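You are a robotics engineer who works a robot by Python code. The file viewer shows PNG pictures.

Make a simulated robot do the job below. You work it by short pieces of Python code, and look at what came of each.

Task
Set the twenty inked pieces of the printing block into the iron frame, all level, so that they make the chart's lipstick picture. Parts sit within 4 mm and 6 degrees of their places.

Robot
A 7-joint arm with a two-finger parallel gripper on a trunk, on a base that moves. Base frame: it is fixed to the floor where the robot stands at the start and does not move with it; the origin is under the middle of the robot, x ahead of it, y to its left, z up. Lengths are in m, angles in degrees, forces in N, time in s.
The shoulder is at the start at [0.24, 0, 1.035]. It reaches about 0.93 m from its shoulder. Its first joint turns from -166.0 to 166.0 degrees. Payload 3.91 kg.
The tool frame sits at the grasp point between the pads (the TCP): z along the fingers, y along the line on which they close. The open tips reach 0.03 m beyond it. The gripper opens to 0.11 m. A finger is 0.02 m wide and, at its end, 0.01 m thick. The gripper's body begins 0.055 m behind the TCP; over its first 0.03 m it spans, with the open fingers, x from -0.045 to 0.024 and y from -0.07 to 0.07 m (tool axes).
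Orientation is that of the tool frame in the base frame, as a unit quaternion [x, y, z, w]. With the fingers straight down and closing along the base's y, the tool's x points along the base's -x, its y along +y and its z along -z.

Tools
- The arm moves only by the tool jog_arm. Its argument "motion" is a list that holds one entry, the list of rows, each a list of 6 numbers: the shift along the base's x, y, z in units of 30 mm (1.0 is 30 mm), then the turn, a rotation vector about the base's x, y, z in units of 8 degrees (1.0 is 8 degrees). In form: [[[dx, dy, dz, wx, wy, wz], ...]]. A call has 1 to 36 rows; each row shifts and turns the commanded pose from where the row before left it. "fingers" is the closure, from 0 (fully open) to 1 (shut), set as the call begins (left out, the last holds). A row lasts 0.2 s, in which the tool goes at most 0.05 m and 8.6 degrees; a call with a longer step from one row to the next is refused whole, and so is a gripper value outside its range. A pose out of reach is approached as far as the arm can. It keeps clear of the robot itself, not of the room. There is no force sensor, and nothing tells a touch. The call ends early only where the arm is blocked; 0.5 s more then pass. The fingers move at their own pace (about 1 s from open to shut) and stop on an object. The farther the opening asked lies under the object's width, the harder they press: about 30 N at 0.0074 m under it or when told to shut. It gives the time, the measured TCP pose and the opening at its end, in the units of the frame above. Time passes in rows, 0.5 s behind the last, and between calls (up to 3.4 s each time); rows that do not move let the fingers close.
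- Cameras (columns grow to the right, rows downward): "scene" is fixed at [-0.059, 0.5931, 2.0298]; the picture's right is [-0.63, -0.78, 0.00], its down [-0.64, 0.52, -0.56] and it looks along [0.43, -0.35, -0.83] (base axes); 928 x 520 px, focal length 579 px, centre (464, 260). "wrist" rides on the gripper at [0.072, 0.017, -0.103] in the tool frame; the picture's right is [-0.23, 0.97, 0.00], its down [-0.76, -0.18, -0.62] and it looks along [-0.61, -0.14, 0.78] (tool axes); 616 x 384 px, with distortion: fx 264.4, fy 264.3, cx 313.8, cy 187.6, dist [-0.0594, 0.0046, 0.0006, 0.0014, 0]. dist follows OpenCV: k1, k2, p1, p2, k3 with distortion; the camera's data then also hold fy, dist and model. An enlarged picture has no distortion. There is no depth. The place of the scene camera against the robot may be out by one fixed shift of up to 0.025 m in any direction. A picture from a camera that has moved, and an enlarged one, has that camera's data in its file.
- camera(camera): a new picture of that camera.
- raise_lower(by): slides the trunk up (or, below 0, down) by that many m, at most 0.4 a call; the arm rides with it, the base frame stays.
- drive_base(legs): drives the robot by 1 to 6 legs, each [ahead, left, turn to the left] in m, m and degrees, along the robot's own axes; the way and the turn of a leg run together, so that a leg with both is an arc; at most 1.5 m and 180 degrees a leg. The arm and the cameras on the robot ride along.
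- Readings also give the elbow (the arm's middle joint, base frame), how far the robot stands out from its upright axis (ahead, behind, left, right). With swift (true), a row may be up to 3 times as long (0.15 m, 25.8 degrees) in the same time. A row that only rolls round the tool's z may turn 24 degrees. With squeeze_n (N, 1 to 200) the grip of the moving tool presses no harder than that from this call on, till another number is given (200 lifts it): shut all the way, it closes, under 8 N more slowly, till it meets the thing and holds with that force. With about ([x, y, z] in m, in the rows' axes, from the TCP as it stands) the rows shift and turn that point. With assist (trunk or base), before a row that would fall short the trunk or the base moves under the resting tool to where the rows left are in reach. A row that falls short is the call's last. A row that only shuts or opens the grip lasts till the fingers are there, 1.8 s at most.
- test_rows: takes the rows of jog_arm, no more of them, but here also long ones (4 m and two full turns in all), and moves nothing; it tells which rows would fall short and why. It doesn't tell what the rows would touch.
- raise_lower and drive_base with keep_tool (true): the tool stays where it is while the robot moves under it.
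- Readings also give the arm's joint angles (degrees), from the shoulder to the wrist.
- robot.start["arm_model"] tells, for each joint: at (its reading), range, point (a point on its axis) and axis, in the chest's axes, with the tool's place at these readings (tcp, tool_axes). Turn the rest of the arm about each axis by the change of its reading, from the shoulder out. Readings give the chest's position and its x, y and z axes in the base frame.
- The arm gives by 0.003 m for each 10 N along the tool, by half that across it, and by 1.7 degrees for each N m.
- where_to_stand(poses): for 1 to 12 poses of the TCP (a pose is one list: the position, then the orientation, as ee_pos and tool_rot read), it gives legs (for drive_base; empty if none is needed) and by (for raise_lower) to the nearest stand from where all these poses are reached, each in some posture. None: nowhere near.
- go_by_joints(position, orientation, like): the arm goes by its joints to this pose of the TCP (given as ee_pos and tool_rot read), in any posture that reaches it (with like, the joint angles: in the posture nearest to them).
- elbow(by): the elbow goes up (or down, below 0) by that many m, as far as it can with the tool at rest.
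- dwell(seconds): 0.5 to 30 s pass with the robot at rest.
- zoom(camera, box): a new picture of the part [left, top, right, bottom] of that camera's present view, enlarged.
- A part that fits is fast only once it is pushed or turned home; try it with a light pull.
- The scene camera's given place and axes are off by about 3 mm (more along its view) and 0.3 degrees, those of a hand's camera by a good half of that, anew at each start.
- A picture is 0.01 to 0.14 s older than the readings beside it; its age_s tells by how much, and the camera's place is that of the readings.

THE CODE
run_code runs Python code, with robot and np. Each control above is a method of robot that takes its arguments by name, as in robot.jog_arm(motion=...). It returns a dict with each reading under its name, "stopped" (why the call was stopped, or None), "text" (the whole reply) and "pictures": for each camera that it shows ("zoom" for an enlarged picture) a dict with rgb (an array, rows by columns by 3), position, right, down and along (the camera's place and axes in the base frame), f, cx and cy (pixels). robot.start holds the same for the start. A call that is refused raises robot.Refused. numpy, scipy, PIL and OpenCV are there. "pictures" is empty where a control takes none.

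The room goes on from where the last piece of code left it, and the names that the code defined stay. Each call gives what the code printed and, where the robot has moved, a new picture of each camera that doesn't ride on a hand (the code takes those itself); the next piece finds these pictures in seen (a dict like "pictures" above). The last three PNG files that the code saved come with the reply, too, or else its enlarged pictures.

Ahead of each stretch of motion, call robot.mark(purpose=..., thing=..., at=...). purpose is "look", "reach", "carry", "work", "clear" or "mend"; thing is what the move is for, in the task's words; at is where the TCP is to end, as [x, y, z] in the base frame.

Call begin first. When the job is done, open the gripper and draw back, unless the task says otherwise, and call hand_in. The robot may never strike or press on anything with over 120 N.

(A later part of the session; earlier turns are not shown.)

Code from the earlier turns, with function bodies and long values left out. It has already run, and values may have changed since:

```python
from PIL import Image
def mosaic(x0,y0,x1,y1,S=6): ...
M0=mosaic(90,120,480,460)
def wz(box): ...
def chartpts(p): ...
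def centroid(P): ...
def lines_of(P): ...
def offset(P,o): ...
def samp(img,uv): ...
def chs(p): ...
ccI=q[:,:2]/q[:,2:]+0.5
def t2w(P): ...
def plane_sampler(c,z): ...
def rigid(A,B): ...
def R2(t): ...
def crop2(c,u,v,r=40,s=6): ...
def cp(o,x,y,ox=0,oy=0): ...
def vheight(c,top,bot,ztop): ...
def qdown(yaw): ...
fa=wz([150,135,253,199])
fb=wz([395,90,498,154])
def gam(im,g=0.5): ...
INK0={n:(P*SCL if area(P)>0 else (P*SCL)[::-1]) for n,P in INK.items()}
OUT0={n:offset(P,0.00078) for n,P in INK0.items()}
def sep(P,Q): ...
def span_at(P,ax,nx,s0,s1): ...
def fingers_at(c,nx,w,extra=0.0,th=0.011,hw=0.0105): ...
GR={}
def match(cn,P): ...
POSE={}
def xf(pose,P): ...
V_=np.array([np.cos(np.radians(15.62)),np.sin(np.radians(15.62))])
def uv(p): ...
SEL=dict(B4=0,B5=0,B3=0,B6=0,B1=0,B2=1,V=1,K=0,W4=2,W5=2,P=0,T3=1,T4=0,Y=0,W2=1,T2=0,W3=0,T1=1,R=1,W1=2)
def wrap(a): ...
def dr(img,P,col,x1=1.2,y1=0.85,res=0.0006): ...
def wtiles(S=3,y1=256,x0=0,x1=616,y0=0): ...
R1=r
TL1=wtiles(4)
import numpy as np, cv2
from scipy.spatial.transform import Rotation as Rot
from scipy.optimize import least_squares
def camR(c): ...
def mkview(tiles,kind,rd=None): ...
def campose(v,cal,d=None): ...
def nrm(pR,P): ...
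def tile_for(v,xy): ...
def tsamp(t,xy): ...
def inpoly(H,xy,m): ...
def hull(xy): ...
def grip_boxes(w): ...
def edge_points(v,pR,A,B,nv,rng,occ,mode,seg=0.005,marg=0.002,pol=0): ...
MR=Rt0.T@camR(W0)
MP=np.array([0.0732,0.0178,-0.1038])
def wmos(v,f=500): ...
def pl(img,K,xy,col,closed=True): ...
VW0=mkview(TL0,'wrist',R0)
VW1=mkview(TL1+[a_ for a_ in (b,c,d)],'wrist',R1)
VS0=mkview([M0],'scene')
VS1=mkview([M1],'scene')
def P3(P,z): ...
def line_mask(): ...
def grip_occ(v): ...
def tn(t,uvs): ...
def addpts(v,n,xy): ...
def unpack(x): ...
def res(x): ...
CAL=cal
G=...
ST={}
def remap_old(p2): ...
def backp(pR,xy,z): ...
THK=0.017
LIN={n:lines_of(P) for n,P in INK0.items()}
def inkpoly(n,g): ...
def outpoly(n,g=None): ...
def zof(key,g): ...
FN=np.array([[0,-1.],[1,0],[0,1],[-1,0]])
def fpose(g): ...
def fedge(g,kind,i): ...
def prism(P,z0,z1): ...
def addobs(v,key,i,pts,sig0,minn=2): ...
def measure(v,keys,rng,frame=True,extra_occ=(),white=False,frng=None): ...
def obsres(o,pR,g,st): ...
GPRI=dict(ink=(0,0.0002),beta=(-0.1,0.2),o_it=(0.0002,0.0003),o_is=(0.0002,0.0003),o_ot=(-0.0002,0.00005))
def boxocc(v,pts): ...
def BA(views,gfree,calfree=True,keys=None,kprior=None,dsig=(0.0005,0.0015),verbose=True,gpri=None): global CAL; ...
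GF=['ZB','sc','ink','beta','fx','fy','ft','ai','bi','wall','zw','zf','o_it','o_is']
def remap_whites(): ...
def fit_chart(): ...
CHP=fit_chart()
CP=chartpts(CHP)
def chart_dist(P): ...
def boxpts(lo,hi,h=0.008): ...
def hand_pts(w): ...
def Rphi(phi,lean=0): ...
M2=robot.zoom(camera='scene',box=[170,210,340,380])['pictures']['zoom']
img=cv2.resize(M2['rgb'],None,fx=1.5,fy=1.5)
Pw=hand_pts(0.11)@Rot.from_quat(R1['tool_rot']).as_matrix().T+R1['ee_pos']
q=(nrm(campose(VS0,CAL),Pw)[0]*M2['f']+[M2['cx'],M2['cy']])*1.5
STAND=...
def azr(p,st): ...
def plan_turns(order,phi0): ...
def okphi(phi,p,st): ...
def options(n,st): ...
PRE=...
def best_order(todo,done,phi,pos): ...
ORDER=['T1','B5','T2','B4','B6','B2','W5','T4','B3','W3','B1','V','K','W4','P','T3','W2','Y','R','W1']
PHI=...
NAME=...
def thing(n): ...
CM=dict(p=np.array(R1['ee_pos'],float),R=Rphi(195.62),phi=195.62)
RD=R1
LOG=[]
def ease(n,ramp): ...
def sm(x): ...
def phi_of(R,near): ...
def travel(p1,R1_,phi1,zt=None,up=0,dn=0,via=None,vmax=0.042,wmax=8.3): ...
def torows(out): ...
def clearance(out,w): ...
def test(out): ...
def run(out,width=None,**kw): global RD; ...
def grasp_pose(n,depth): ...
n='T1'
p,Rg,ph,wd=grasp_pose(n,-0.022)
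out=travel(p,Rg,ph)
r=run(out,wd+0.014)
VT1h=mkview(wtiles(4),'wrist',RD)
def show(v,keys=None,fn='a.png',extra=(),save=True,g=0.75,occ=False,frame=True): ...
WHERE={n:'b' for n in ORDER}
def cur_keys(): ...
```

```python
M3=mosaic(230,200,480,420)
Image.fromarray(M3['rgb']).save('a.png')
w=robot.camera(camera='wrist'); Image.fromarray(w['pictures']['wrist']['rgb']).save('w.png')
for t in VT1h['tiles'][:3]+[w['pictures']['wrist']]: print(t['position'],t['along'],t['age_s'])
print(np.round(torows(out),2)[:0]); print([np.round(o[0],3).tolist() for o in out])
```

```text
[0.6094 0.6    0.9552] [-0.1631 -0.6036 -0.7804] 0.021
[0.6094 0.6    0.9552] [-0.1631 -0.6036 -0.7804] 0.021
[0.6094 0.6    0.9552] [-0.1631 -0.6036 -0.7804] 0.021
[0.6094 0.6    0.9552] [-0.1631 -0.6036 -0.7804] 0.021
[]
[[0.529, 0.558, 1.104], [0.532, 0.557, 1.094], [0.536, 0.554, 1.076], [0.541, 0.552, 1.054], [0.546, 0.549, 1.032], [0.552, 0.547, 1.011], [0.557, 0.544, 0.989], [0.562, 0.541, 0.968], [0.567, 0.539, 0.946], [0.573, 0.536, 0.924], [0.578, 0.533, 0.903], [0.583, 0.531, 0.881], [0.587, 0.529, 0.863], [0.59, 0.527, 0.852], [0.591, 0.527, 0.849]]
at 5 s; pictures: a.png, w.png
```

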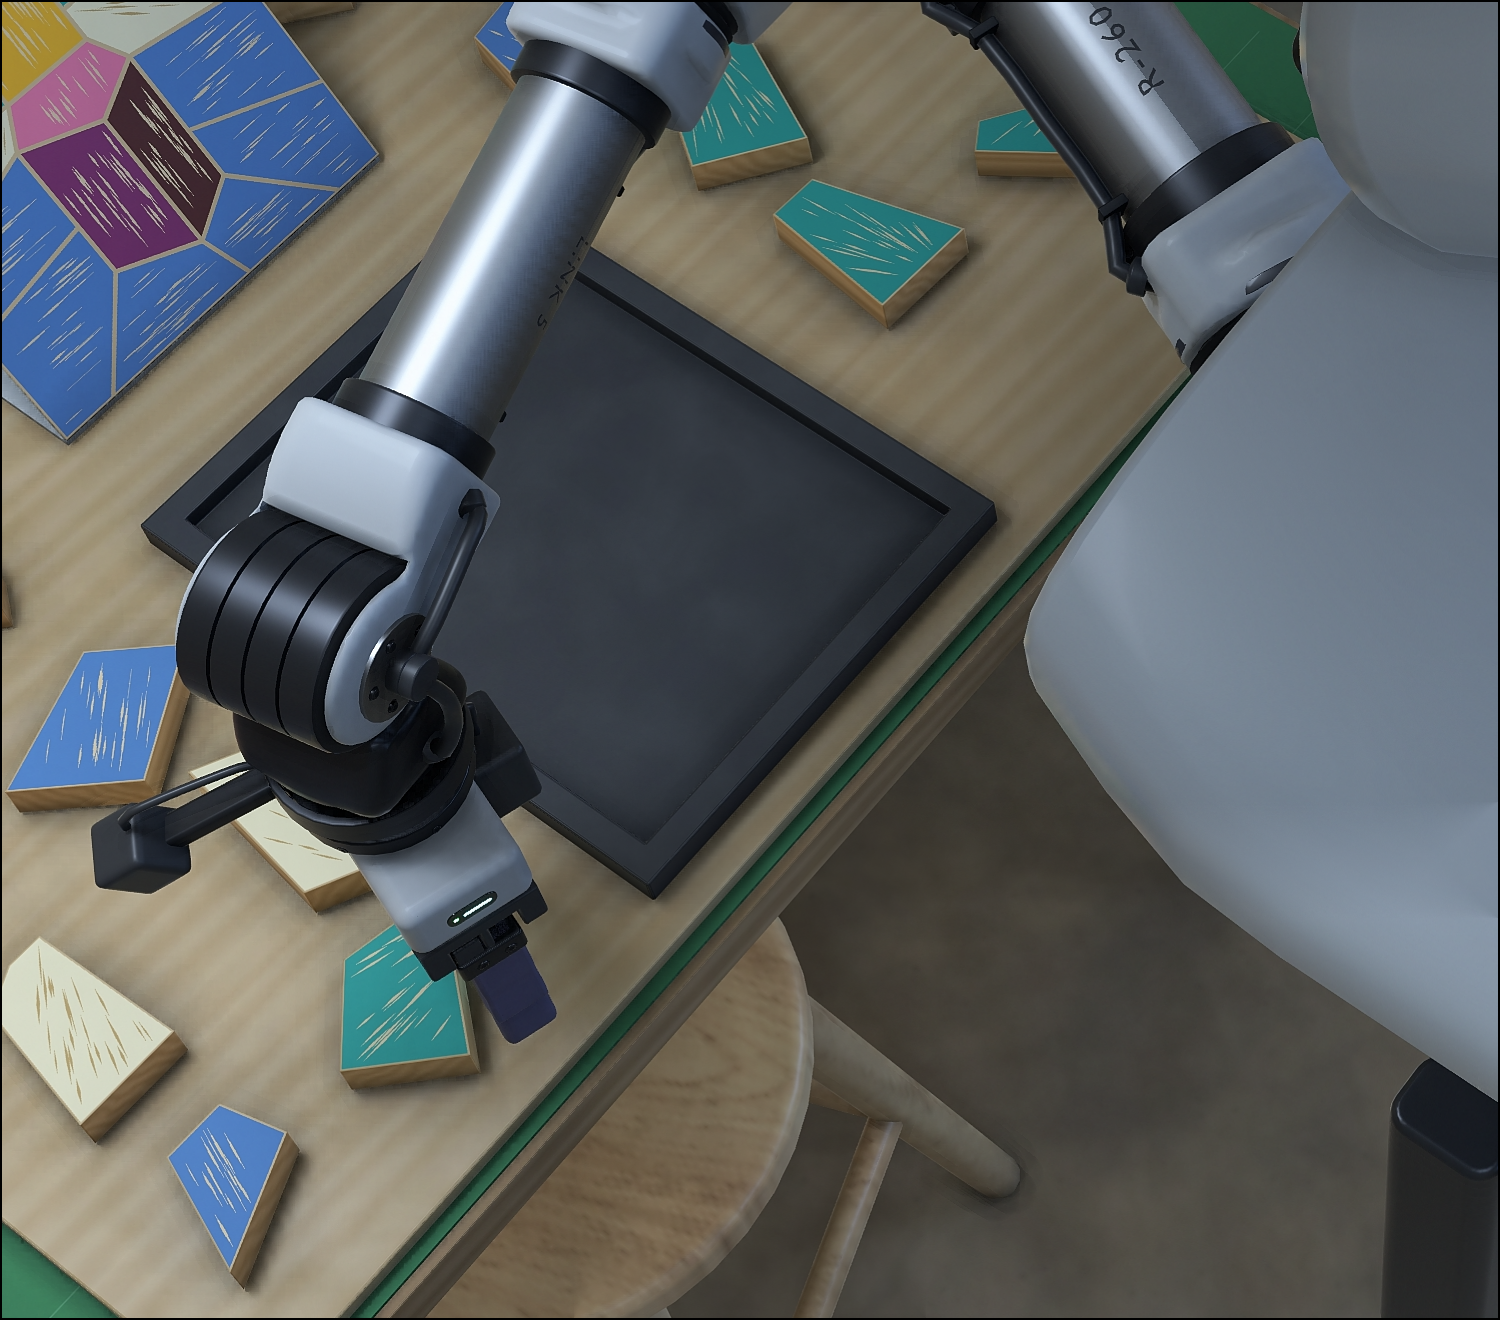

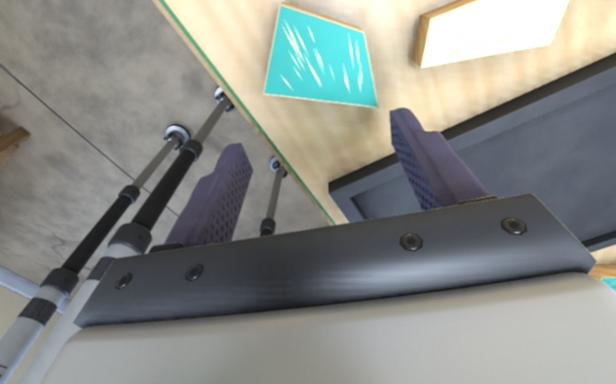

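```python
VS3=mkview([M3],'scene')
VS3['occ']=[boxocc(VS3,[(520,0),(780,0),(700,130),(490,460),(540,790),(555,1020),(510,1045),(430,985),(395,925),(345,855),(175,670),(295,400)]),boxocc(VS3,[(90,820),(240,755),(280,800),(180,890),(95,885)]),boxocc(VS3,[(915,0),(1500,0),(1500,1100),(1130,300)])]
pRs=campose(VS0,CAL)
c3=backp(pRs,tn(M3,[(468,1055),(341,1071),(344,958)]),G['ZB'])[:,:2]
old=xf(ST[('T1','b')],outpoly('T1')); idx=[np.argmin(np.linalg.norm(old+[-0.005,0.03]-p,axis=1)) for p in c3]
th,t,e=rigid(outpoly('T1')[idx],c3); ST[('T1old','b')]=ST[('T1','b')].copy()
print('moved',(c3-old[idx]).mean(0),np.degrees(th-ST[('T1','b')][2]),e)
for D_ in (INK0,LIN): D_['T1old']=D_['T1']
for v in (VS0,VS1,VW0,VW1):
    for o in v['obs']:
        if o['key']==('T1','b'): o['key']=('T1old','b')
ST[('T1','b')]=np.r_[t,th]
mk=lambda uvs:(np.array(uvs,float)-[715,440])/500
def pnp(v,corr):
    def f(d): return np.r_[np.concatenate([(nrm(campose(v,CAL,d),P)[0]-x).ravel()*500 for P,x in corr]),d[3:]/0.003]
    s=least_squares(f,np.zeros(6),x_scale=0.001); return s.x,s.fun
def near(v,n,xy,sh):
    P=P3(xf(ST[(n,'b')],outpoly(n)),G['ZB']); pr=nrm(campose(v,CAL),P)[0]+sh
    return P[[np.argmin(np.linalg.norm(pr-x,axis=1)) for x in xy]],xy
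corr=[near(VT1h,'T1',mk([(650,80),(811,137),(838,288),(618,261)]),[0.05,-0.05]),near(VT1h,'W3',mk([(922,208),(1191,150),(943,108)]),[0.05,-0.05])]
d_,f_=pnp(VT1h,corr); print(d_*1000,f_.round(1)); VT1h['d']=d_
show(VT1h);
```

```text
moved [-0.00235036  0.02925088] 4.5865381481492715 0.0006674749348675297
[-6.97554871 -4.98147047  2.16991131 -0.55235759  0.5601646  -2.84129462] [-0.4 -1.4  3.3  0.8  2.1  0.8 -0.3 -0.4 -2.9  1.6  0.2 -0.3 -1.9 -0.8
 -0.2  0.2 -0.9]
at 5 s; pictures: a.png
```

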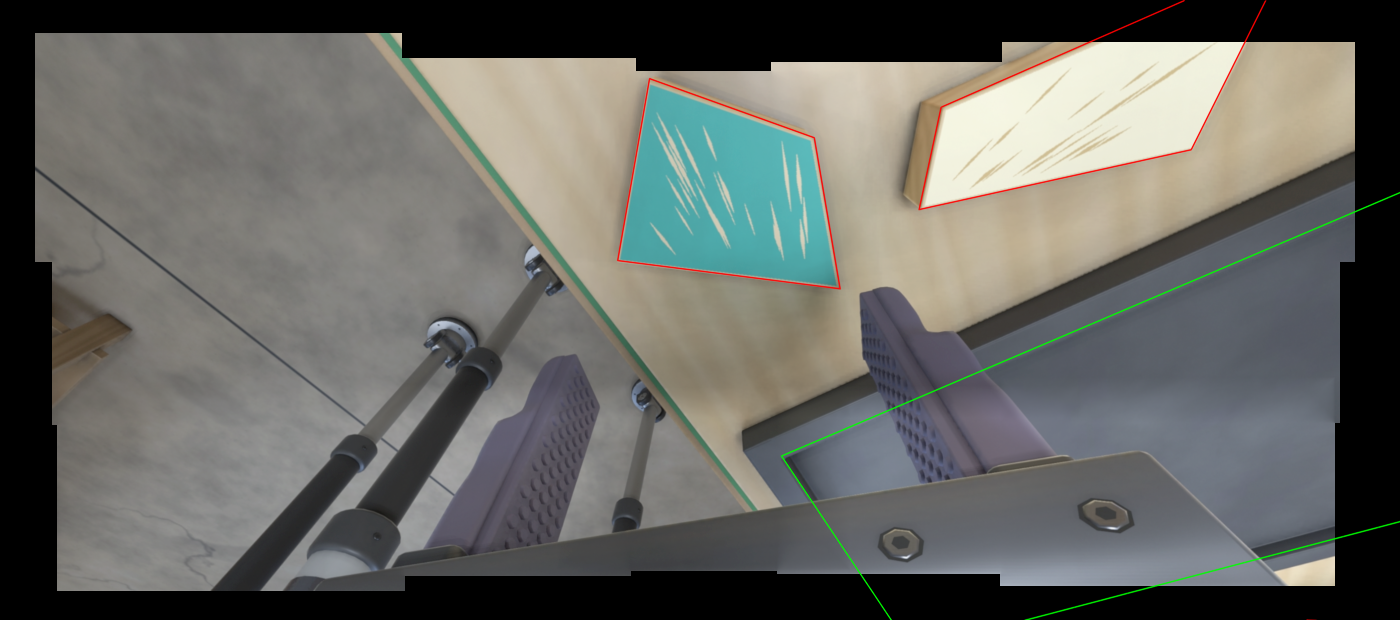

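```python
fa2=wz([175,130,278,194]); fb2=wz([365,95,468,159])
im=np.vstack([np.hstack([gam(fa['rgb']),gam(fb['rgb'])]),np.hstack([gam(fa2['rgb']),gam(fb2['rgb'])])])
Image.fromarray(cv2.resize(im,None,fx=1.6,fy=1.6,interpolation=cv2.INTER_CUBIC)).save('a.png')
for t in (fa,fb,fa2,fb2): print(t['f'],t['cx'],t['cy'])
Rt=Rot.from_quat(RD['tool_rot']).as_matrix(); print(Rt.T@(fa2['position']-RD['ee_pos']), Rot.from_matrix(MR.T@Rt.T@camR(fa2)).as_rotvec())
Rt=Rot.from_quat(R1['tool_rot']).as_matrix(); print(Rt.T@(TL1[0]['position']-R1['ee_pos']), Rot.from_matrix(MR.T@Rt.T@camR(TL1[0])).as_rotvec())
```

```text
1514.1 965.4 314.3
1491.9 -460.9 574.0
1535.6 824.4 344.8
1523.4 -295.9 549.5
[ 0.07268389  0.01909804 -0.10453118] [-0.00128006 -0.00183631 -0.00073625]
[ 0.07368397  0.017987   -0.10364936] [-0.00203469 -0.00038756  0.00072151]
at 5 s; pictures: a.png
```

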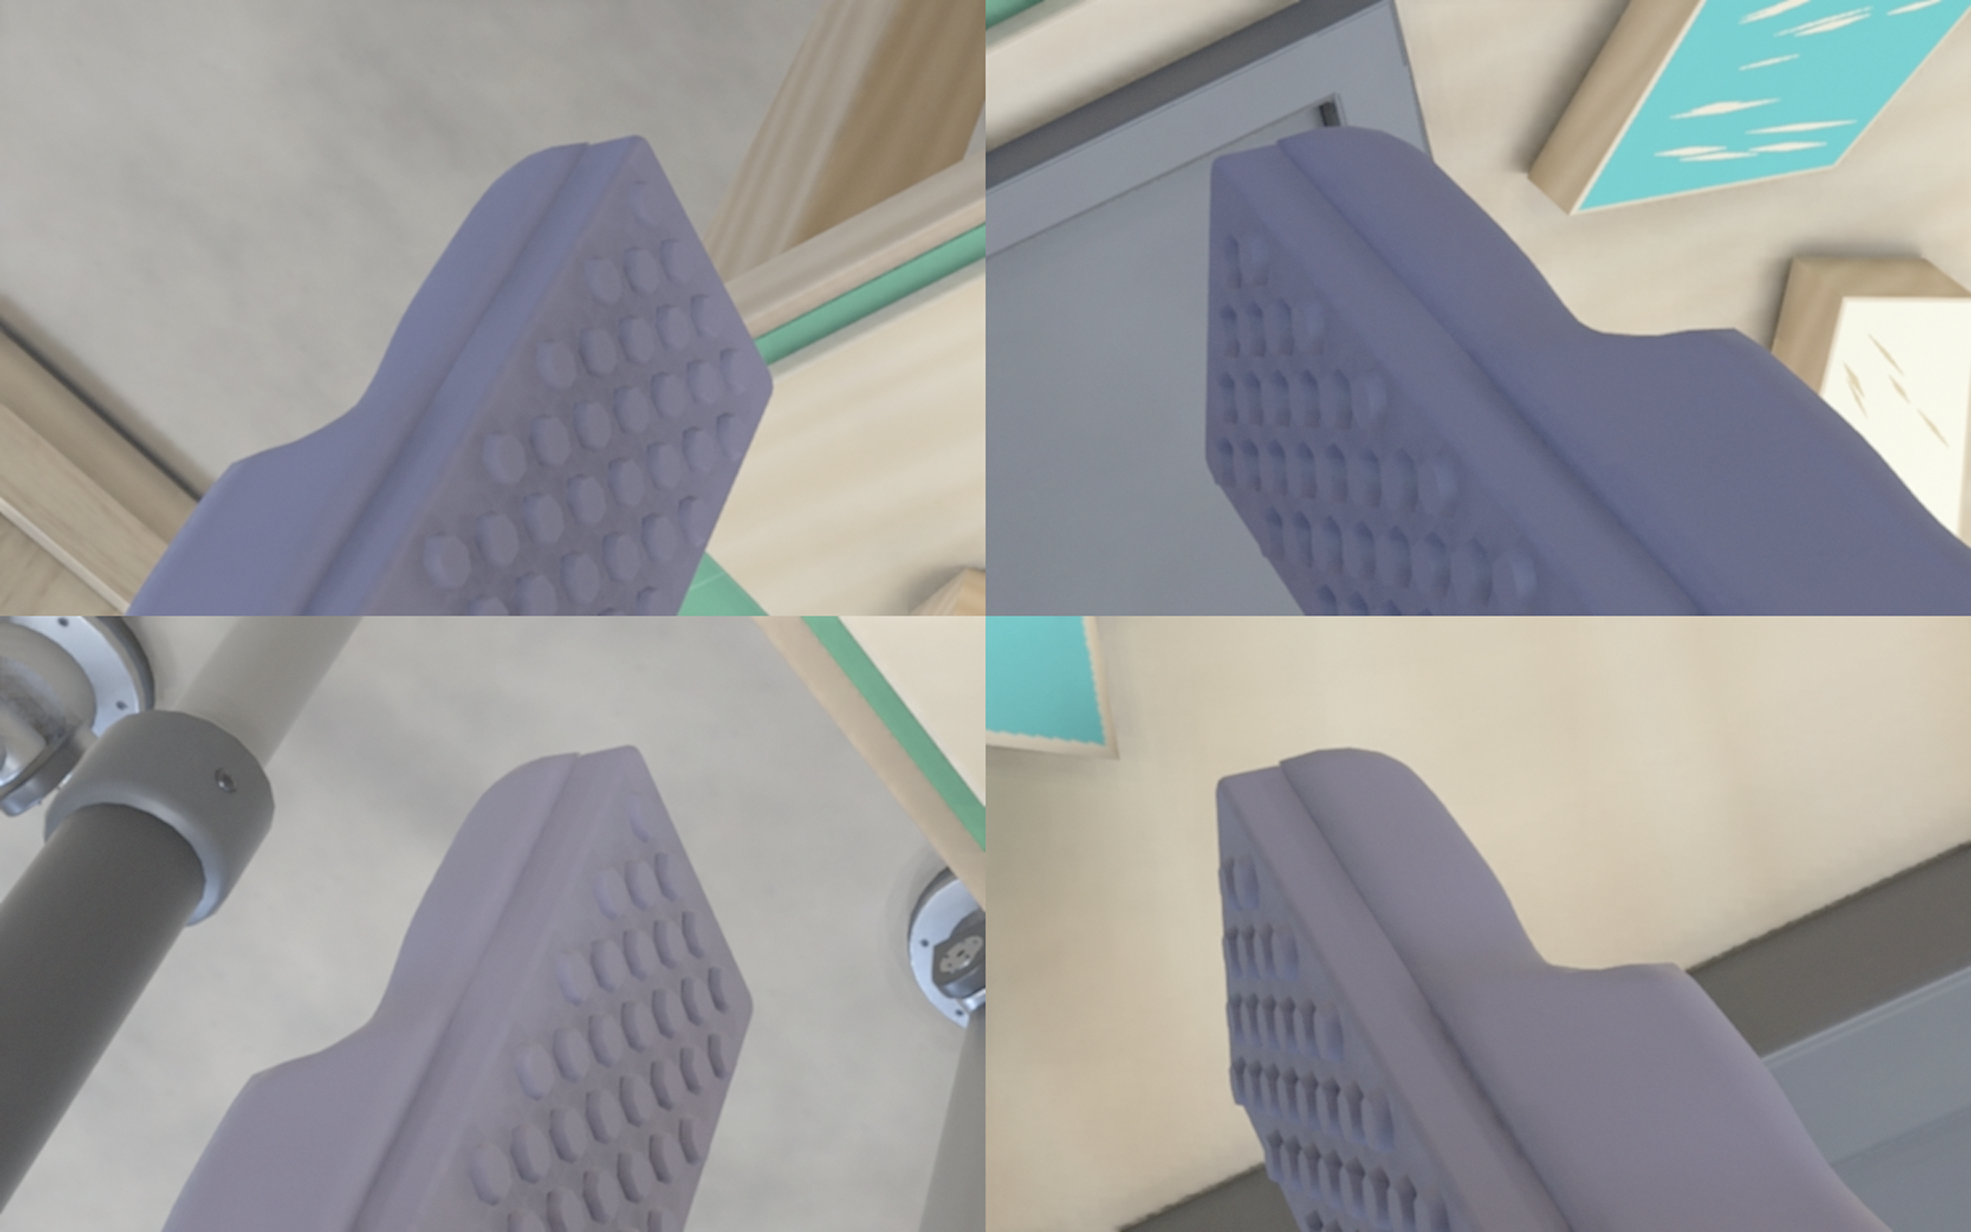

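```python
def ftri(t1,u1,t2,u2,sg,w1=0.1099,w2=0.0802):
    d1=MR@np.r_[tn(t1,u1),1]; d2=MR@np.r_[tn(t2,u2),1]
    A=np.stack([d1,-d2],1); b=np.array([0,sg*(w1-w2)/2,0]); s=np.linalg.lstsq(A,b,rcond=None)[0]
    P=d1*s[0]; return (P+MP-[0,sg*w1/2,0])*1000,(A@s-b)*1000
for u1,u2 in (((641,136),(636,746)),((773,385),(753,1003)),((588,143),(580,753)),((232,463),(252,1076))):
    print('L',*[a.round(2) for a in ftri(fa,np.array(u1)/1.6,fa2,(np.array(u2)-[0,616])/1.6,-1)])
for u1,u2 in (((1211,159),(1216,779)),((1206,463),(1233,1090)),((1278,144),(1280,766)),((1734,329),(1676,964))):
    print('R',*[a.round(2) for a in ftri(fb,(np.array(u1)-[985.6,0])/1.6,fb2,(np.array(u2)-[985.6,616])/1.6,1)])
```

```text
L [13.78  2.97 24.47] [0.06 0.   0.03]
L [-5.47  2.71 24.89] [-0.09  0.   -0.06]
L [13.85 -0.64 24.95] [0.04 0.   0.02]
L [ 13.8  -11.28  -3.67] [0.09 0.   0.06]
R [13.16  3.45 25.1 ] [-0.07 -0.   -0.03]
R [-5.31  3.14 24.07] [ 0.41 -0.02  0.26]
R [13.7   6.63 23.98] [-0.01 -0.   -0.  ]
R [13.4  17.16 -4.04] [-0.02 -0.   -0.01]
at 5 s; pictures: none, as the robot has not moved
```

```python
import inspect
WPRI=np.r_[MR.T@np.array([-0.0041,-0.0031,0.0054]),0,0,0]; print(WPRI)
TIPC=MR.T@(np.array([0.0041,0.0031,0.0246])-MP)   # mid point of the tips in true camera coords
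def BA(views,gfree,calfree=True,keys=None,kprior=None,dsig=(0.0005,0.0015),verbose=True,gpri=None):
    global CAL
    if keys is None: keys=sorted({o['key'] for v in views for o in v['obs'] if o['key'][0]!='F'})
    wv=[v for v in views if v['kind']=='wrist']
    cen={k_:centroid(INK0[k_[0]]) for k_ in keys}
    x0=np.r_[CAL['scene'],CAL['wrist'],[G[a] for a in gfree],np.ravel([v['d'] for v in wv]),np.ravel([np.r_[xf(ST[k_],cen[k_]),ST[k_][2]] for k_ in keys])]
    o1=12+len(gfree); o2=o1+6*len(wv); gp=dict(GPRI); gp.update(gpri or {})
    free=np.ones(len(x0),bool); free[:12]=calfree
    def un(x):
        cal=dict(scene=x[:6],wrist=x[6:12]); g=dict(G); g.update(zip(gfree,x[12:o1])); st=dict(ST)
        for i,k_ in enumerate(keys):
            q=x[o2+3*i:o2+3*i+3]; st[k_]=np.r_[q[:2]-R2(q[2])@cen[k_],q[2]]
        ds={id(v):x[o1+6*i:o1+6*i+6] for i,v in enumerate(wv)}
        return cal,g,st,ds
    def vres(v,cal,g,st,ds):
        pR=campose(v,cal,ds.get(id(v)))
        return np.concatenate([obsres(o,pR,g,st)/o['sig'] for o in v['obs']]) if v['obs'] else np.zeros(0)
    pm=x0.copy(); ps_=np.ones(len(x0)); pm[:6]=0; pm[6:12]=WPRI; ps_[:12]=[0.015]*3+[0.005]*3+[0.0007]*3+[0.004]*3
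    for i,a in enumerate(gfree): pm[12+i],ps_[12+i]=gp.get(a,(G[a],0.05))
    for i,v in enumerate(wv): pm[o1+6*i:o1+6*i+6]=v.get('dm',0); ps_[o1+6*i:o1+6*i+6]=v.get('ds',[dsig[0]]*3+[dsig[1]]*3)
    for i,k_ in enumerate(keys): sg=(kprior or {}).get(k_,0.02); ps_[o2+3*i:o2+3*i+3]=[sg,sg,sg/0.025]
    x=x0.copy(); wi={id(a):i for i,a in enumerate(wv)}
    for it in range(14):
        Hs=np.diag(1/ps_**2); gr=(x-pm)/ps_**2; u0=un(x); pert={}
        for v in views:
            r=vres(v,*u0)
            if not len(r): continue
            cols=list(range(0,6) if v['kind']=='scene' else range(6,12))+list(range(12,o1))
            if v['kind']=='wrist': i=wi[id(v)]; cols+=list(range(o1+6*i,o1+6*i+6))
            for k_ in {o['key'] for o in v['obs']}:
                if k_ in cen: i=keys.index(k_); cols+=list(range(o2+3*i,o2+3*i+3))
            cols=[c_ for c_ in cols if free[c_]]
            J=np.empty((len(r),len(cols)))
            for a,j in enumerate(cols):
                if j not in pert: x2=x.copy(); x2[j]+=1e-7; pert[j]=un(x2)
                J[:,a]=(vres(v,*pert[j])-r)/1e-7
            cs=max(2,40/2.5**it); wt=1/(1+(r/cs)**2)
            Hs[np.ix_(cols,cols)]+=J.T@(J*wt[:,None]); gr[cols]+=J.T@(r*wt)
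        Hf=Hs[np.ix_(free,free)]; dx=-np.linalg.solve(Hf,gr[free]); x[free]+=dx
        if it>=4 and dx@Hf@dx<0.02: break
    sd=np.zeros(len(x0)); sd[free]=np.sqrt(np.diag(np.linalg.inv(Hf)))
    cal,g,st,ds=un(x); CAL=cal; G.update(g); ST.update(st)
    for i,v in enumerate(wv): v['d']=ds[id(v)].copy(); v['sd']=sd[o1+6*i:o1+6*i+6]
    SD={k_:sd[o2+3*i:o2+3*i+3] for i,k_ in enumerate(keys)}
    if verbose:
        if calfree: print('scene',(CAL['scene']*1000).round(2),'wrist',(CAL['wrist']*1000).round(2),'sd',(sd[6:12]*1000).round(2))
        if gfree: print({a:f'{G[a]*1000:.2f}+-{sd[12+i]*1000:.2f}' for i,a in enumerate(gfree)})
        for v in (views if verbose is True else views[-verbose:]):
            pR=campose(v,CAL); e=np.concatenate([obsres(o,pR,G,ST) for o in v['obs']]) if v['obs'] else np.zeros(1)
            print(v['kind'],len(v['obs']),'med/rms mm %.3f %.3f'%(np.median(np.abs(e))*1000,e.std()*1000),'d',(v['d']*1000).round(2))
    return SD
def grip_occ(v):
    if v['kind']!='wrist': return []
    out=[line_mask()]
    for Bx in grip_boxes(v['rd']['gripper_width'])[:2]:
        q=(Bx+[0.0041,0.0031,-0.0054]-MP)@MR; q[:,2]=np.maximum(q[:,2],0.003); out.append(hull(q[:,:2]/q[:,2:]))
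    return out
measure(VS3,[('T1','b')],0.0015,frame=False)
measure(VT1h,[('T1','b')],0.0012,frng=0.0012)
VIEWS=[VS0,VS1,VS3,VW0,VW1,VT1h]
BA(VIEWS,GF)
def remap_unseen(keys):
    for n in keys:
        th,t,e=rigid(outpoly(n),remap_old(xf(POSE[n],OUT0[n]))); ST[(n,'b')]=np.r_[t,th]
remap_unseen(['W1','W2','W3','W4','W5'])
show(VT1h,occ=True)
# edge profiles
pR=campose(VT1h,CAL)
import matplotlib; matplotlib.use('Agg'); import matplotlib.pyplot as plt
```

```text
[-0.00209004  0.00031408  0.00714934  0.          0.          0.        ]
scene [ -0.92   0.86 -14.12  -1.09  -0.97  -0.79] wrist [-1.57 -0.57  6.47 -0.6   0.56 -4.27] sd [0.41 0.54 0.6  1.08 1.44 1.7 ]
{'ZB': '789.41+-0.95', 'sc': '1024.41+-1.92', 'ink': '0.15+-0.03', 'beta': '-484.63+-53.86', 'fx': '749.33+-0.60', 'fy': '394.83+-0.57', 'ft': '-1296.94+-1.87', 'ai': '95.37+-0.22', 'bi': '130.34+-0.27', 'wall': '14.17+-0.11', 'zw': '783.92+-0.96', 'zf': '776.38+-0.97', 'o_it': '0.86+-0.10', 'o_is': '0.20+-0.30'}
scene 65 med/rms mm 0.048 0.055 d [0. 0. 0. 0. 0. 0.]
scene 30 med/rms mm 0.050 0.091 d [0. 0. 0. 0. 0. 0.]
scene 4 med/rms mm 0.050 0.033 d [0. 0. 0. 0. 0. 0.]
wrist 24 med/rms mm 0.062 0.057 d [-0.17  0.43 -0.67 -0.44 -0.14 -0.23]
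wrist 38 med/rms mm 0.078 0.082 d [-0.21 -0.43  0.43 -0.52  0.2   0.58]
wrist 4 med/rms mm 0.005 0.013 d [ 0.32  0.    0.24 -0.22 -0.55  0.17]
Traceback (most recent call last):
  File "code30", line 72, in <module>
    import matplotlib; matplotlib.use('Agg'); import matplotlib.pyplot as plt
    ^^^^^^^^^^^^^^^^^
ModuleNotFoundError: No module named 'matplotlib'
at 5 s; pictures: a.png
```

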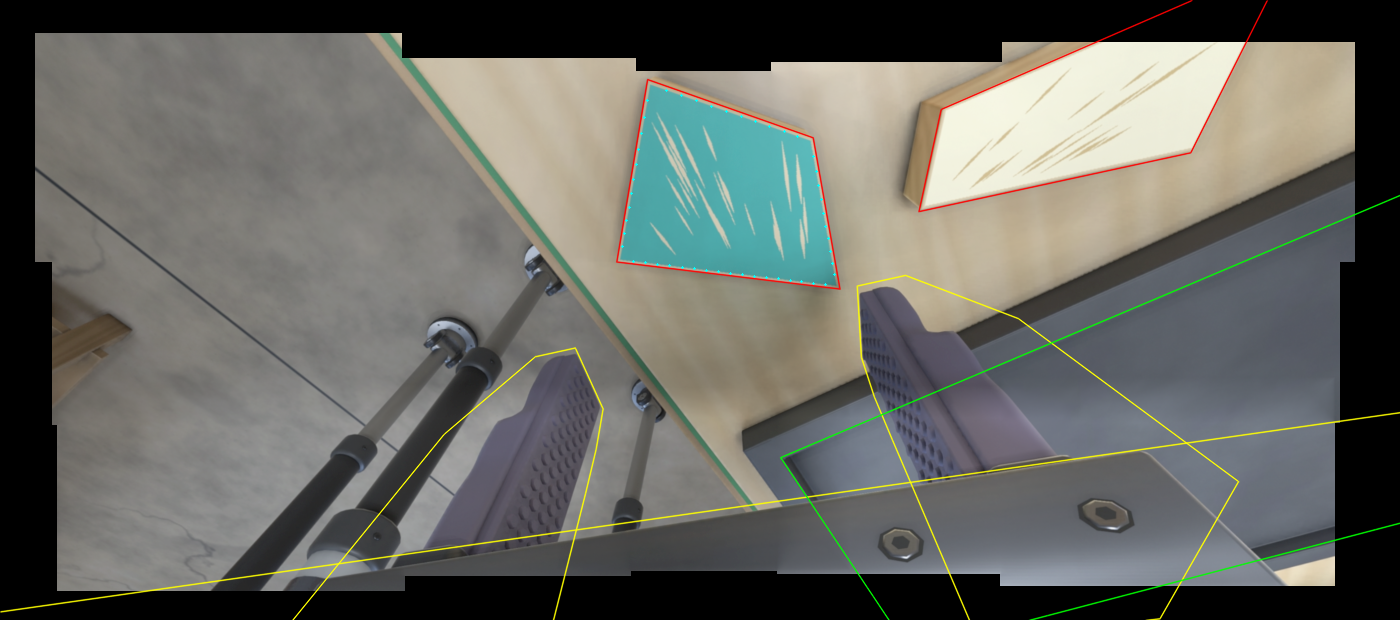

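```python
def prof(v,A,B,nv,rng=0.002,step=0.0001):
    pR=campose(v,CAL); ts=np.linspace(0,1,40); os_=np.arange(-rng,rng+1e-9,step)
    xy,_=nrm(pR,A+ts[:,None,None]*(B-A)+os_[None,:,None]*nv); t=tile_for(v,xy[[0,0,-1,-1],[0,-1,0,-1]])
    return None if t is None else tsamp(t,xy).mean(0)
def plot(curves,fn='a.png',ncol=4):
    ims=[]
    for title,pr in curves:
        im=np.full((280,420,3),255,np.uint8); n=len(pr)
        for g in range(0,n,5): cv2.line(im,(10+int(g*400/(n-1)),0),(10+int(g*400/(n-1)),280),(220,220,220) if g!=n//2 else (0,0,0),1)
        for ch,col in enumerate([(255,0,0),(0,160,0),(0,0,255)]):
            cv2.polylines(im,[np.c_[10+np.arange(n)*400/(n-1),270-pr[:,ch]].astype(np.int32)],False,col,1,cv2.LINE_AA)
        cv2.putText(im,title,(12,14),0,0.5,(0,0,0),1); ims.append(im)
    while len(ims)%ncol: ims.append(np.full((280,420,3),255,np.uint8))
    Image.fromarray(np.vstack([np.hstack(ims[i:i+ncol]) for i in range(0,len(ims),ncol)])).save(fn)
def pprof(v,key,t0=0.4,t1=0.6):
    P=xf(ST[key],inkpoly(key[0],G)); nn,_=lines_of(P); Q=P3(P,zof(key,G)); out=[]
    for i in range(len(P)):
        A,B=Q[i],Q[(i+1)%len(P)]; pr=prof(v,A+t0*(B-A),A+t1*(B-A),np.r_[nn[i],0])
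        if pr is not None: out.append((f'{key[0]} {i}',pr))
    return out
plot(pprof(VT1h,('T1','b'))+pprof(VT1h,('W3','b')))
z1=wz([335,10,438,74]); z2=wz([400,10,503,74]); z3=wz([320,160,423,224]); z4=wz([480,70,583,134])
Image.fromarray(np.vstack([np.hstack([z1['rgb'][:384],z2['rgb'][:384]]),np.hstack([gam(z3['rgb'][:384],0.7),gam(z4['rgb'][:384],0.7)])])).save('b.png')
```

```text
at 5 s; pictures: a.png, b.png
```

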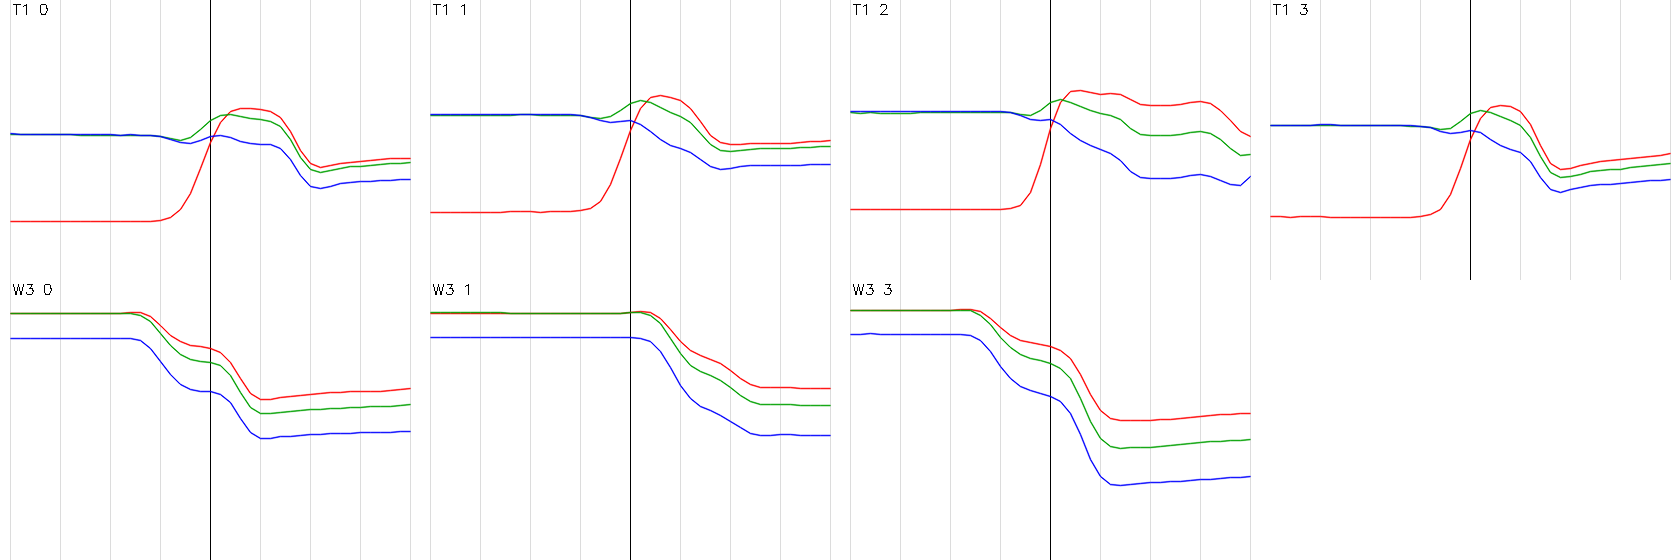

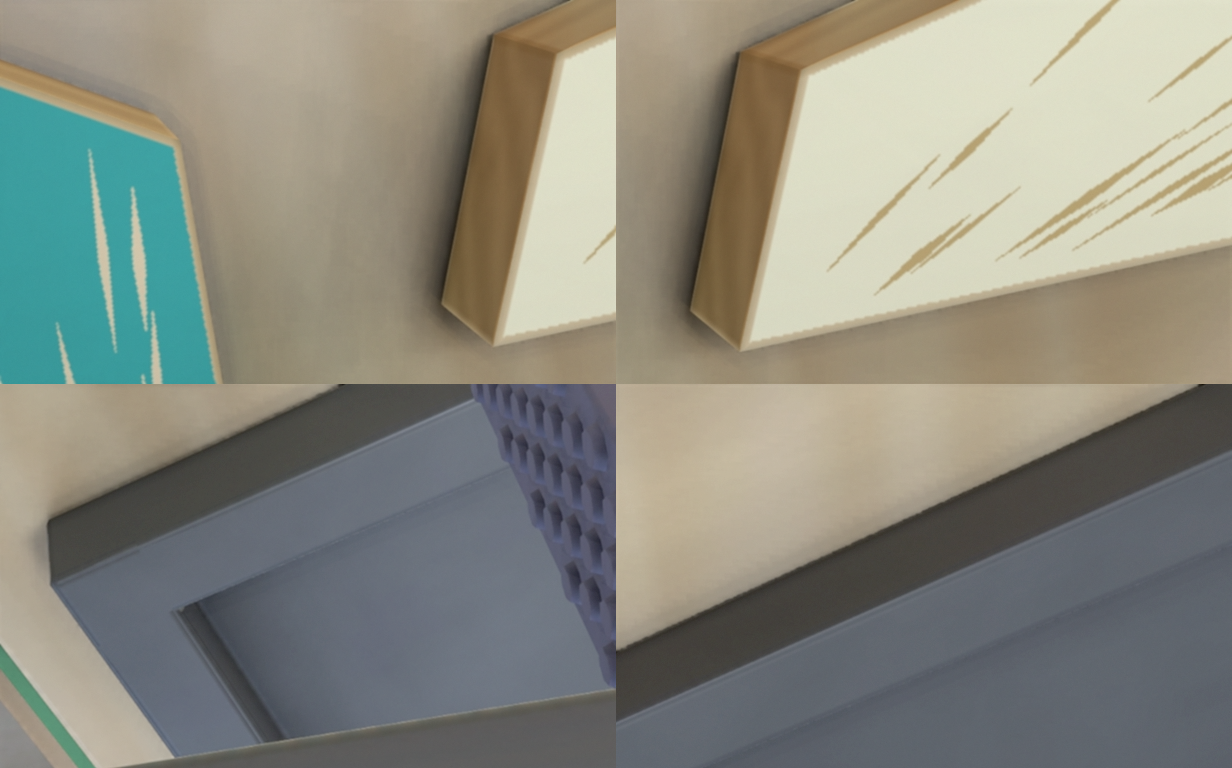

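```python
def fprof(v,i,s,hl=0.012,gain=2.0,lo=-0.012,hi=0.028,step=0.0002,off=0):
    fp=fpose(G); nv=R2(fp[2])@FN[i]; ev=np.array([-nv[1],nv[0]]); h=fedge(G,'if',i)[0]
    c_=fp[:2]+nv*(h+(lo+hi)/2)+ev*s; pR=campose(v,CAL)
    pr=prof(v,np.r_[c_-ev*hl,G['zw']],np.r_[c_+ev*hl,G['zw']],np.r_[nv,0],(hi-lo)/2,step)
    slope=((pR[0][:2]-fp[:2])@nv-h)/(pR[0][2]-G['zw'])
    return None if pr is None else (f'side {i} slope {slope:.2f}',np.clip((pr-off)*gain,0,265))
cv_=[]
for v,i,s in ((VS0,0,-0.05),(VS0,1,0.05),(VS0,2,0),(VS0,3,0),(VW1,0,0.0),(VW1,1,-0.08),(VW1,2,0.05),(VW1,3,0.0),(VT1h,3,0.0),(VT1h,3,0.11)):
    for lo,hi in ((-0.008,0.002),(0.009,0.019)):
        r_=fprof(v,i,s,hl=0.006,lo=lo,hi=hi,step=0.0001)
        if r_: cv_.append((v['kind']+r_[0]+f' c{(lo+hi)*500:.0f}',r_[1]))
plot(cv_)
```

```text
at 5 s; pictures: a.png
```

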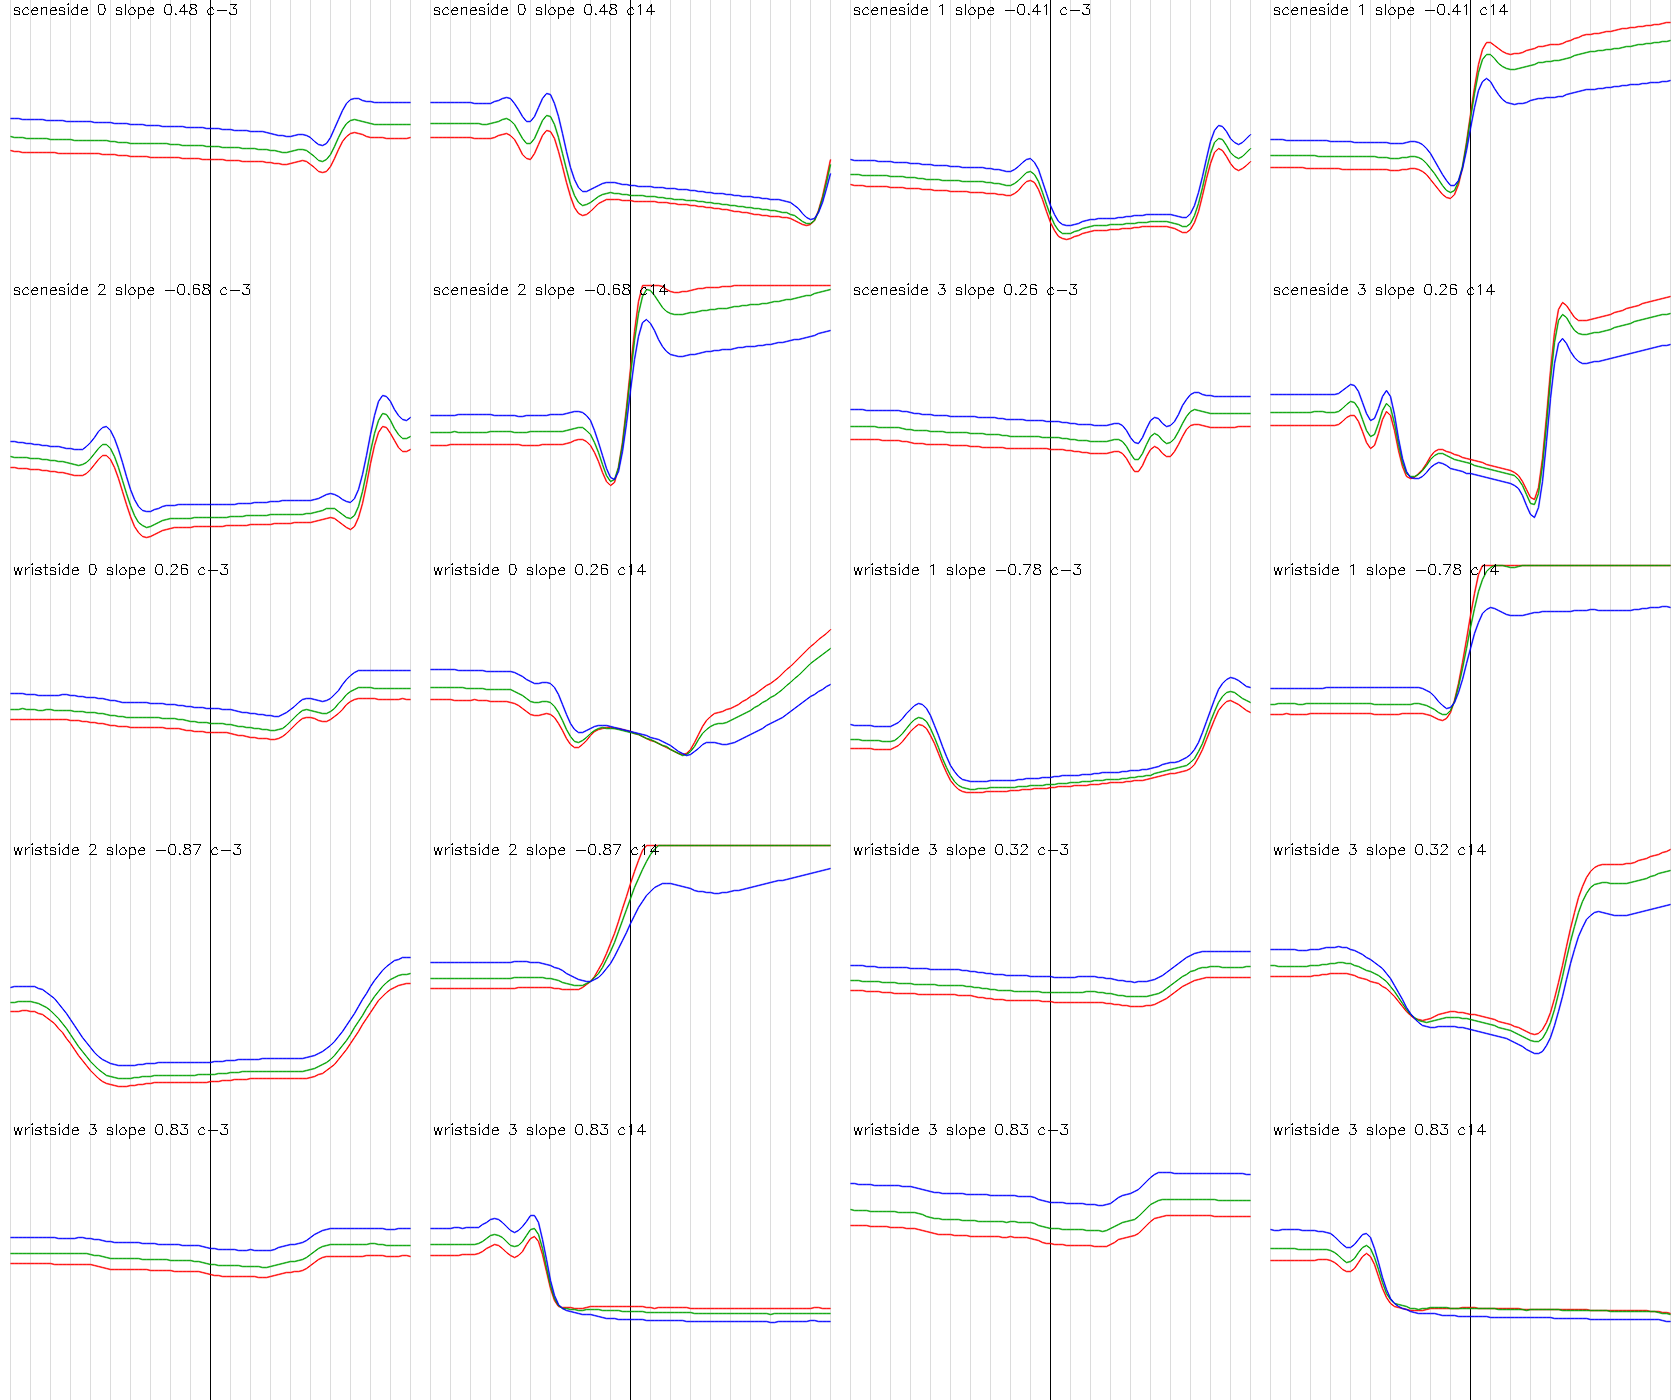

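```python
def fedge(g,kind,i):
    h=g['bi'] if i%2==0 else g['ai']
    if kind=='if': return h,g['zf']
    if kind in('ot','of'): return h+g['wall'],g['zw']
    if kind=='it': return h,g['zw']
    return h+g['o_is'],g['zw']+g['o_is']
POL=dict(it=1,ot=1,of=-1); POL['is']=1; POL['if']=-1
def obsres(o,pR,g,st):
    key=o['key']
    if key[0]=='F':
        h,z=fedge(g,key[1],o['i']); P=backp(pR,o['xy'],z)[:,:2]
        return (P-[g['fx'],g['fy']])@(R2(g['ft'])@FN[o['i']])-h-g['bf']*o['mpp']*POL[key[1]]
    p=st[key]; P=backp(pR,o['xy'],zof(key,g))[:,:2]; n,d=LIN[key[0]]
    return (P-p[:2])@(R2(p[2])@n[o['i']])-(d[o['i']]*g['sc']+g['ink']+(g['beta']*o['mpp'] if key[0][0]!='W' else g['wink']))
def measure_frame(v,keys,rng,extra_occ=()):
    pR=campose(v,CAL); occ=grip_occ(v)+list(extra_occ)+v.get('occ',[]); fp=fpose(G)
    v['obs']=[o for o in v['obs'] if o['key'][0]!='F']
    for key in keys:
        xy,zz=nrm(pR,prism(offset(xf(ST[key],outpoly(key[0])),0.0008),zof(key,G),zof(key,G)-THK))
        if zz.min()>0.01: occ.append(hull(xy))
    for i in range(4):
        nv=R2(fp[2])@FN[i]; ev=np.array([-nv[1],nv[0]]); hl=(G['ai'] if i%2==0 else G['bi'])-0.005
        s_=(pR[0][:2]-fp[:2])@nv-fedge(G,'if',i)[0]; H=pR[0][2]-G['zw']; si=s_/H; so=(s_-G['wall'])/H
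        kinds=[]
        if si<-0.18: kinds+=['it','if']
        if si>0.1: kinds+=['is']
        if so<-0.05: kinds+=['ot']
        if so>0.15: kinds+=['of']
        for kd in kinds:
            h,zz=fedge(G,kd,i); c_=fp[:2]+nv*h
            addobs(v,('F',kd),i,edge_points(v,pR,np.r_[c_-ev*hl,zz],np.r_[c_+ev*hl,zz],np.r_[nv,0],rng,occ,'pol',seg=0.008,pol=POL[kd]),0.0002 if kd=='is' else 0.00008,minn=3)
sh=R2(G['ft'])@np.array([0.00095,0.00095]); G['fx']+=sh[0]; G['fy']+=sh[1]
G.update(wall=0.0131,o_is=0.001,zf=G['zw']-0.0088,bf=-0.2,wink=0.0)
GPRI=dict(ink=(0,0.0002),beta=(-0.3,0.2),o_is=(0.001,0.0003),bf=(-0.2,0.15),wink=(0,0.0001))
GF=['ZB','sc','ink','beta','fx','fy','ft','ai','bi','wall','zw','zf','o_is','bf','wink']
measure(VT1h,[('T1','b'),('W3','b')],0.001,frame=False,white=True)
for it in range(2):
    for v in (VS0,VS1,VW0,VW1,VT1h): measure_frame(v,[('W3','b')],0.0009)
    BA(VIEWS,GF,verbose=bool(it))
for v in VIEWS:
    pR=campose(v,CAL); print([(o['key'][1],o['i'],round(float(obsres(o,pR,G,ST).mean()*1000),2)) for o in v['obs'] if o['key'][0] in('F','W3')])
remap_unseen(['W1','W2','W4','W5'])
allo=np.vstack([outpoly(n) for n in ORDER]); print('block',allo.min(0),allo.max(0))
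print([ (a,b,round(sep(outpoly(a),outpoly(b))*1000,2)) for a in ORDER for b in ORDER if a<b and sep(outpoly(a),outpoly(b))<0.001])
show(VT1h);
```

```text
scene [ -1.7    1.85 -13.71  -0.42  -0.64  -1.04] wrist [-1.35 -0.6   6.45 -0.68 -0.78 -4.33] sd [0.4  0.54 0.6  0.99 1.4  1.62]
{'ZB': '789.65+-0.94', 'sc': '1023.72+-1.90', 'ink': '0.12+-0.03', 'beta': '-420.31+-50.30', 'fx': '750.09+-0.56', 'fy': '394.46+-0.55', 'ft': '-1296.67+-1.86', 'ai': '95.21+-0.16', 'bi': '130.26+-0.22', 'wall': '13.16+-0.05', 'zw': '784.11+-0.95', 'zf': '775.79+-0.96', 'o_is': '1.32+-0.13', 'bf': '334.26+-75.62', 'wink': '-0.14+-0.03'}
scene 67 med/rms mm 0.051 0.068 d [0. 0. 0. 0. 0. 0.]
scene 32 med/rms mm 0.057 0.100 d [0. 0. 0. 0. 0. 0.]
scene 4 med/rms mm 0.069 0.061 d [0. 0. 0. 0. 0. 0.]
wrist 25 med/rms mm 0.080 0.100 d [-0.06  0.4  -0.47  0.42 -0.04  0.83]
wrist 40 med/rms mm 0.073 0.127 d [-0.33 -0.4   0.24  0.16 -0.01  1.5 ]
wrist 11 med/rms mm 0.019 0.120 d [ 0.4  -0.01  0.21  0.13  1.03 -1.93]
[('is', 0, 0.05), ('of', 0, 0.03), ('it', 1, 0.08), ('if', 1, -0.2), ('ot', 1, 0.05), ('it', 2, 0.05), ('if', 2, -0.03), ('ot', 2, -0.05), ('is', 3, 0.02), ('of', 3, 0.05)]
[('is', 0, 0.03), ('of', 0, 0.02), ('it', 1, 0.12), ('if', 1, -0.17), ('ot', 1, 0.08), ('it', 2, 0.08), ('if', 2, 0.01), ('ot', 2, -0.02), ('is', 3, 0.02), ('of', 3, 0.03)]
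[]
[('is', 0, 0.09), ('of', 0, 0.08), ('it', 1, 0.03), ('if', 1, -0.25), ('ot', 1, 0.06)]
[('is', 0, -0.07), ('of', 0, 0.01), ('it', 1, 0.11), ('if', 1, 0.09), ('ot', 1, -0.06), ('it', 2, -0.19), ('if', 2, 0.38), ('ot', 2, -0.22), ('is', 3, -0.05), ('of', 3, 0.07)]
[('b', 0, 0.01), ('b', 1, -0.02), ('b', 2, 0.01), ('b', 3, -0.02), ('if', 0, -0.21), ('is', 3, 0.27), ('of', 3, -0.19)]
block [-0.09453457 -0.12934678] [0.09460182 0.12938086]
[('T1', 'W2', np.float64(0.34)), ('T1', 'W1', np.float64(0.09)), ('B5', 'B6', np.float64(0.39)), ('B5', 'V', np.float64(0.39)), ('B5', 'K', np.float64(0.2)), ('T2', 'W3', np.float64(0.23)), ('T2', 'W1', np.float64(0.1)), ('B4', 'B5', np.float64(0.25)), ('B4', 'V', np.float64(0.24)), ('B4', 'K', np.float64(0.31)), ('B6', 'K', np.float64(0.17)), ('B2', 'B6', np.float64(0.2)), ('B2', 'W5', np.float64(0.3)), ('B2', 'K', np.float64(0.2)), ('B2', 'P', np.float64(0.53)), ('W5', 'Y', np.float64(0.21)), ('T4', 'W5', np.float64(0.35)), ('T4', 'W3', np.float64(0.29)), ('T4', 'Y', np.float64(0.27)), ('B3', 'B4', np.float64(0.24)), ('B3', 'V', np.float64(0.21)), ('W3', 'Y', np.float64(0.43)), ('B1', 'B3', np.float64(0.36)), ('B1', 'V', np.float64(0.18)), ('B1', 'W4', np.float64(0.32)), ('B1', 'P', np.float64(0.34)), ('V', 'W4', np.float64(0.27)), ('K', 'W5', np.float64(0.55)), ('K', 'V', np.float64(0.15)), ('K', 'P', np.float64(0.48)), ('W4', 'Y', np.float64(0.27)), ('P', 'W5', np.float64(0.28)), ('P', 'V', np.float64(0.18)), ('P', 'W4', np.float64(0.15)), ('P', 'T3', np.float64(0.41)), ('P', 'Y', np.float64(0.29)), ('T3', 'W4', np.float64(0.27)), ('T3', 'W2', np.float64(0.4)), ('T3', 'Y', np.float64(0.26)), ('W2', 'Y', np.float64(0.4)), ('R', 'T1', np.float64(0.47)), ('R', 'T2', np.float64(0.21)), ('R', 'T4', np.float64(0.27)), ('R', 'W3', np.float64(0.17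)), ('R', 'T3', np.float64(0.42)), ('R', 'W2', np.float64(0.14)), ('R', 'Y', np.float64(0.38)), ('R', 'W1', np.float64(0.27)), ('W1', 'W2', np.float64(0.35))]
at 5 s; pictures: a.png
```

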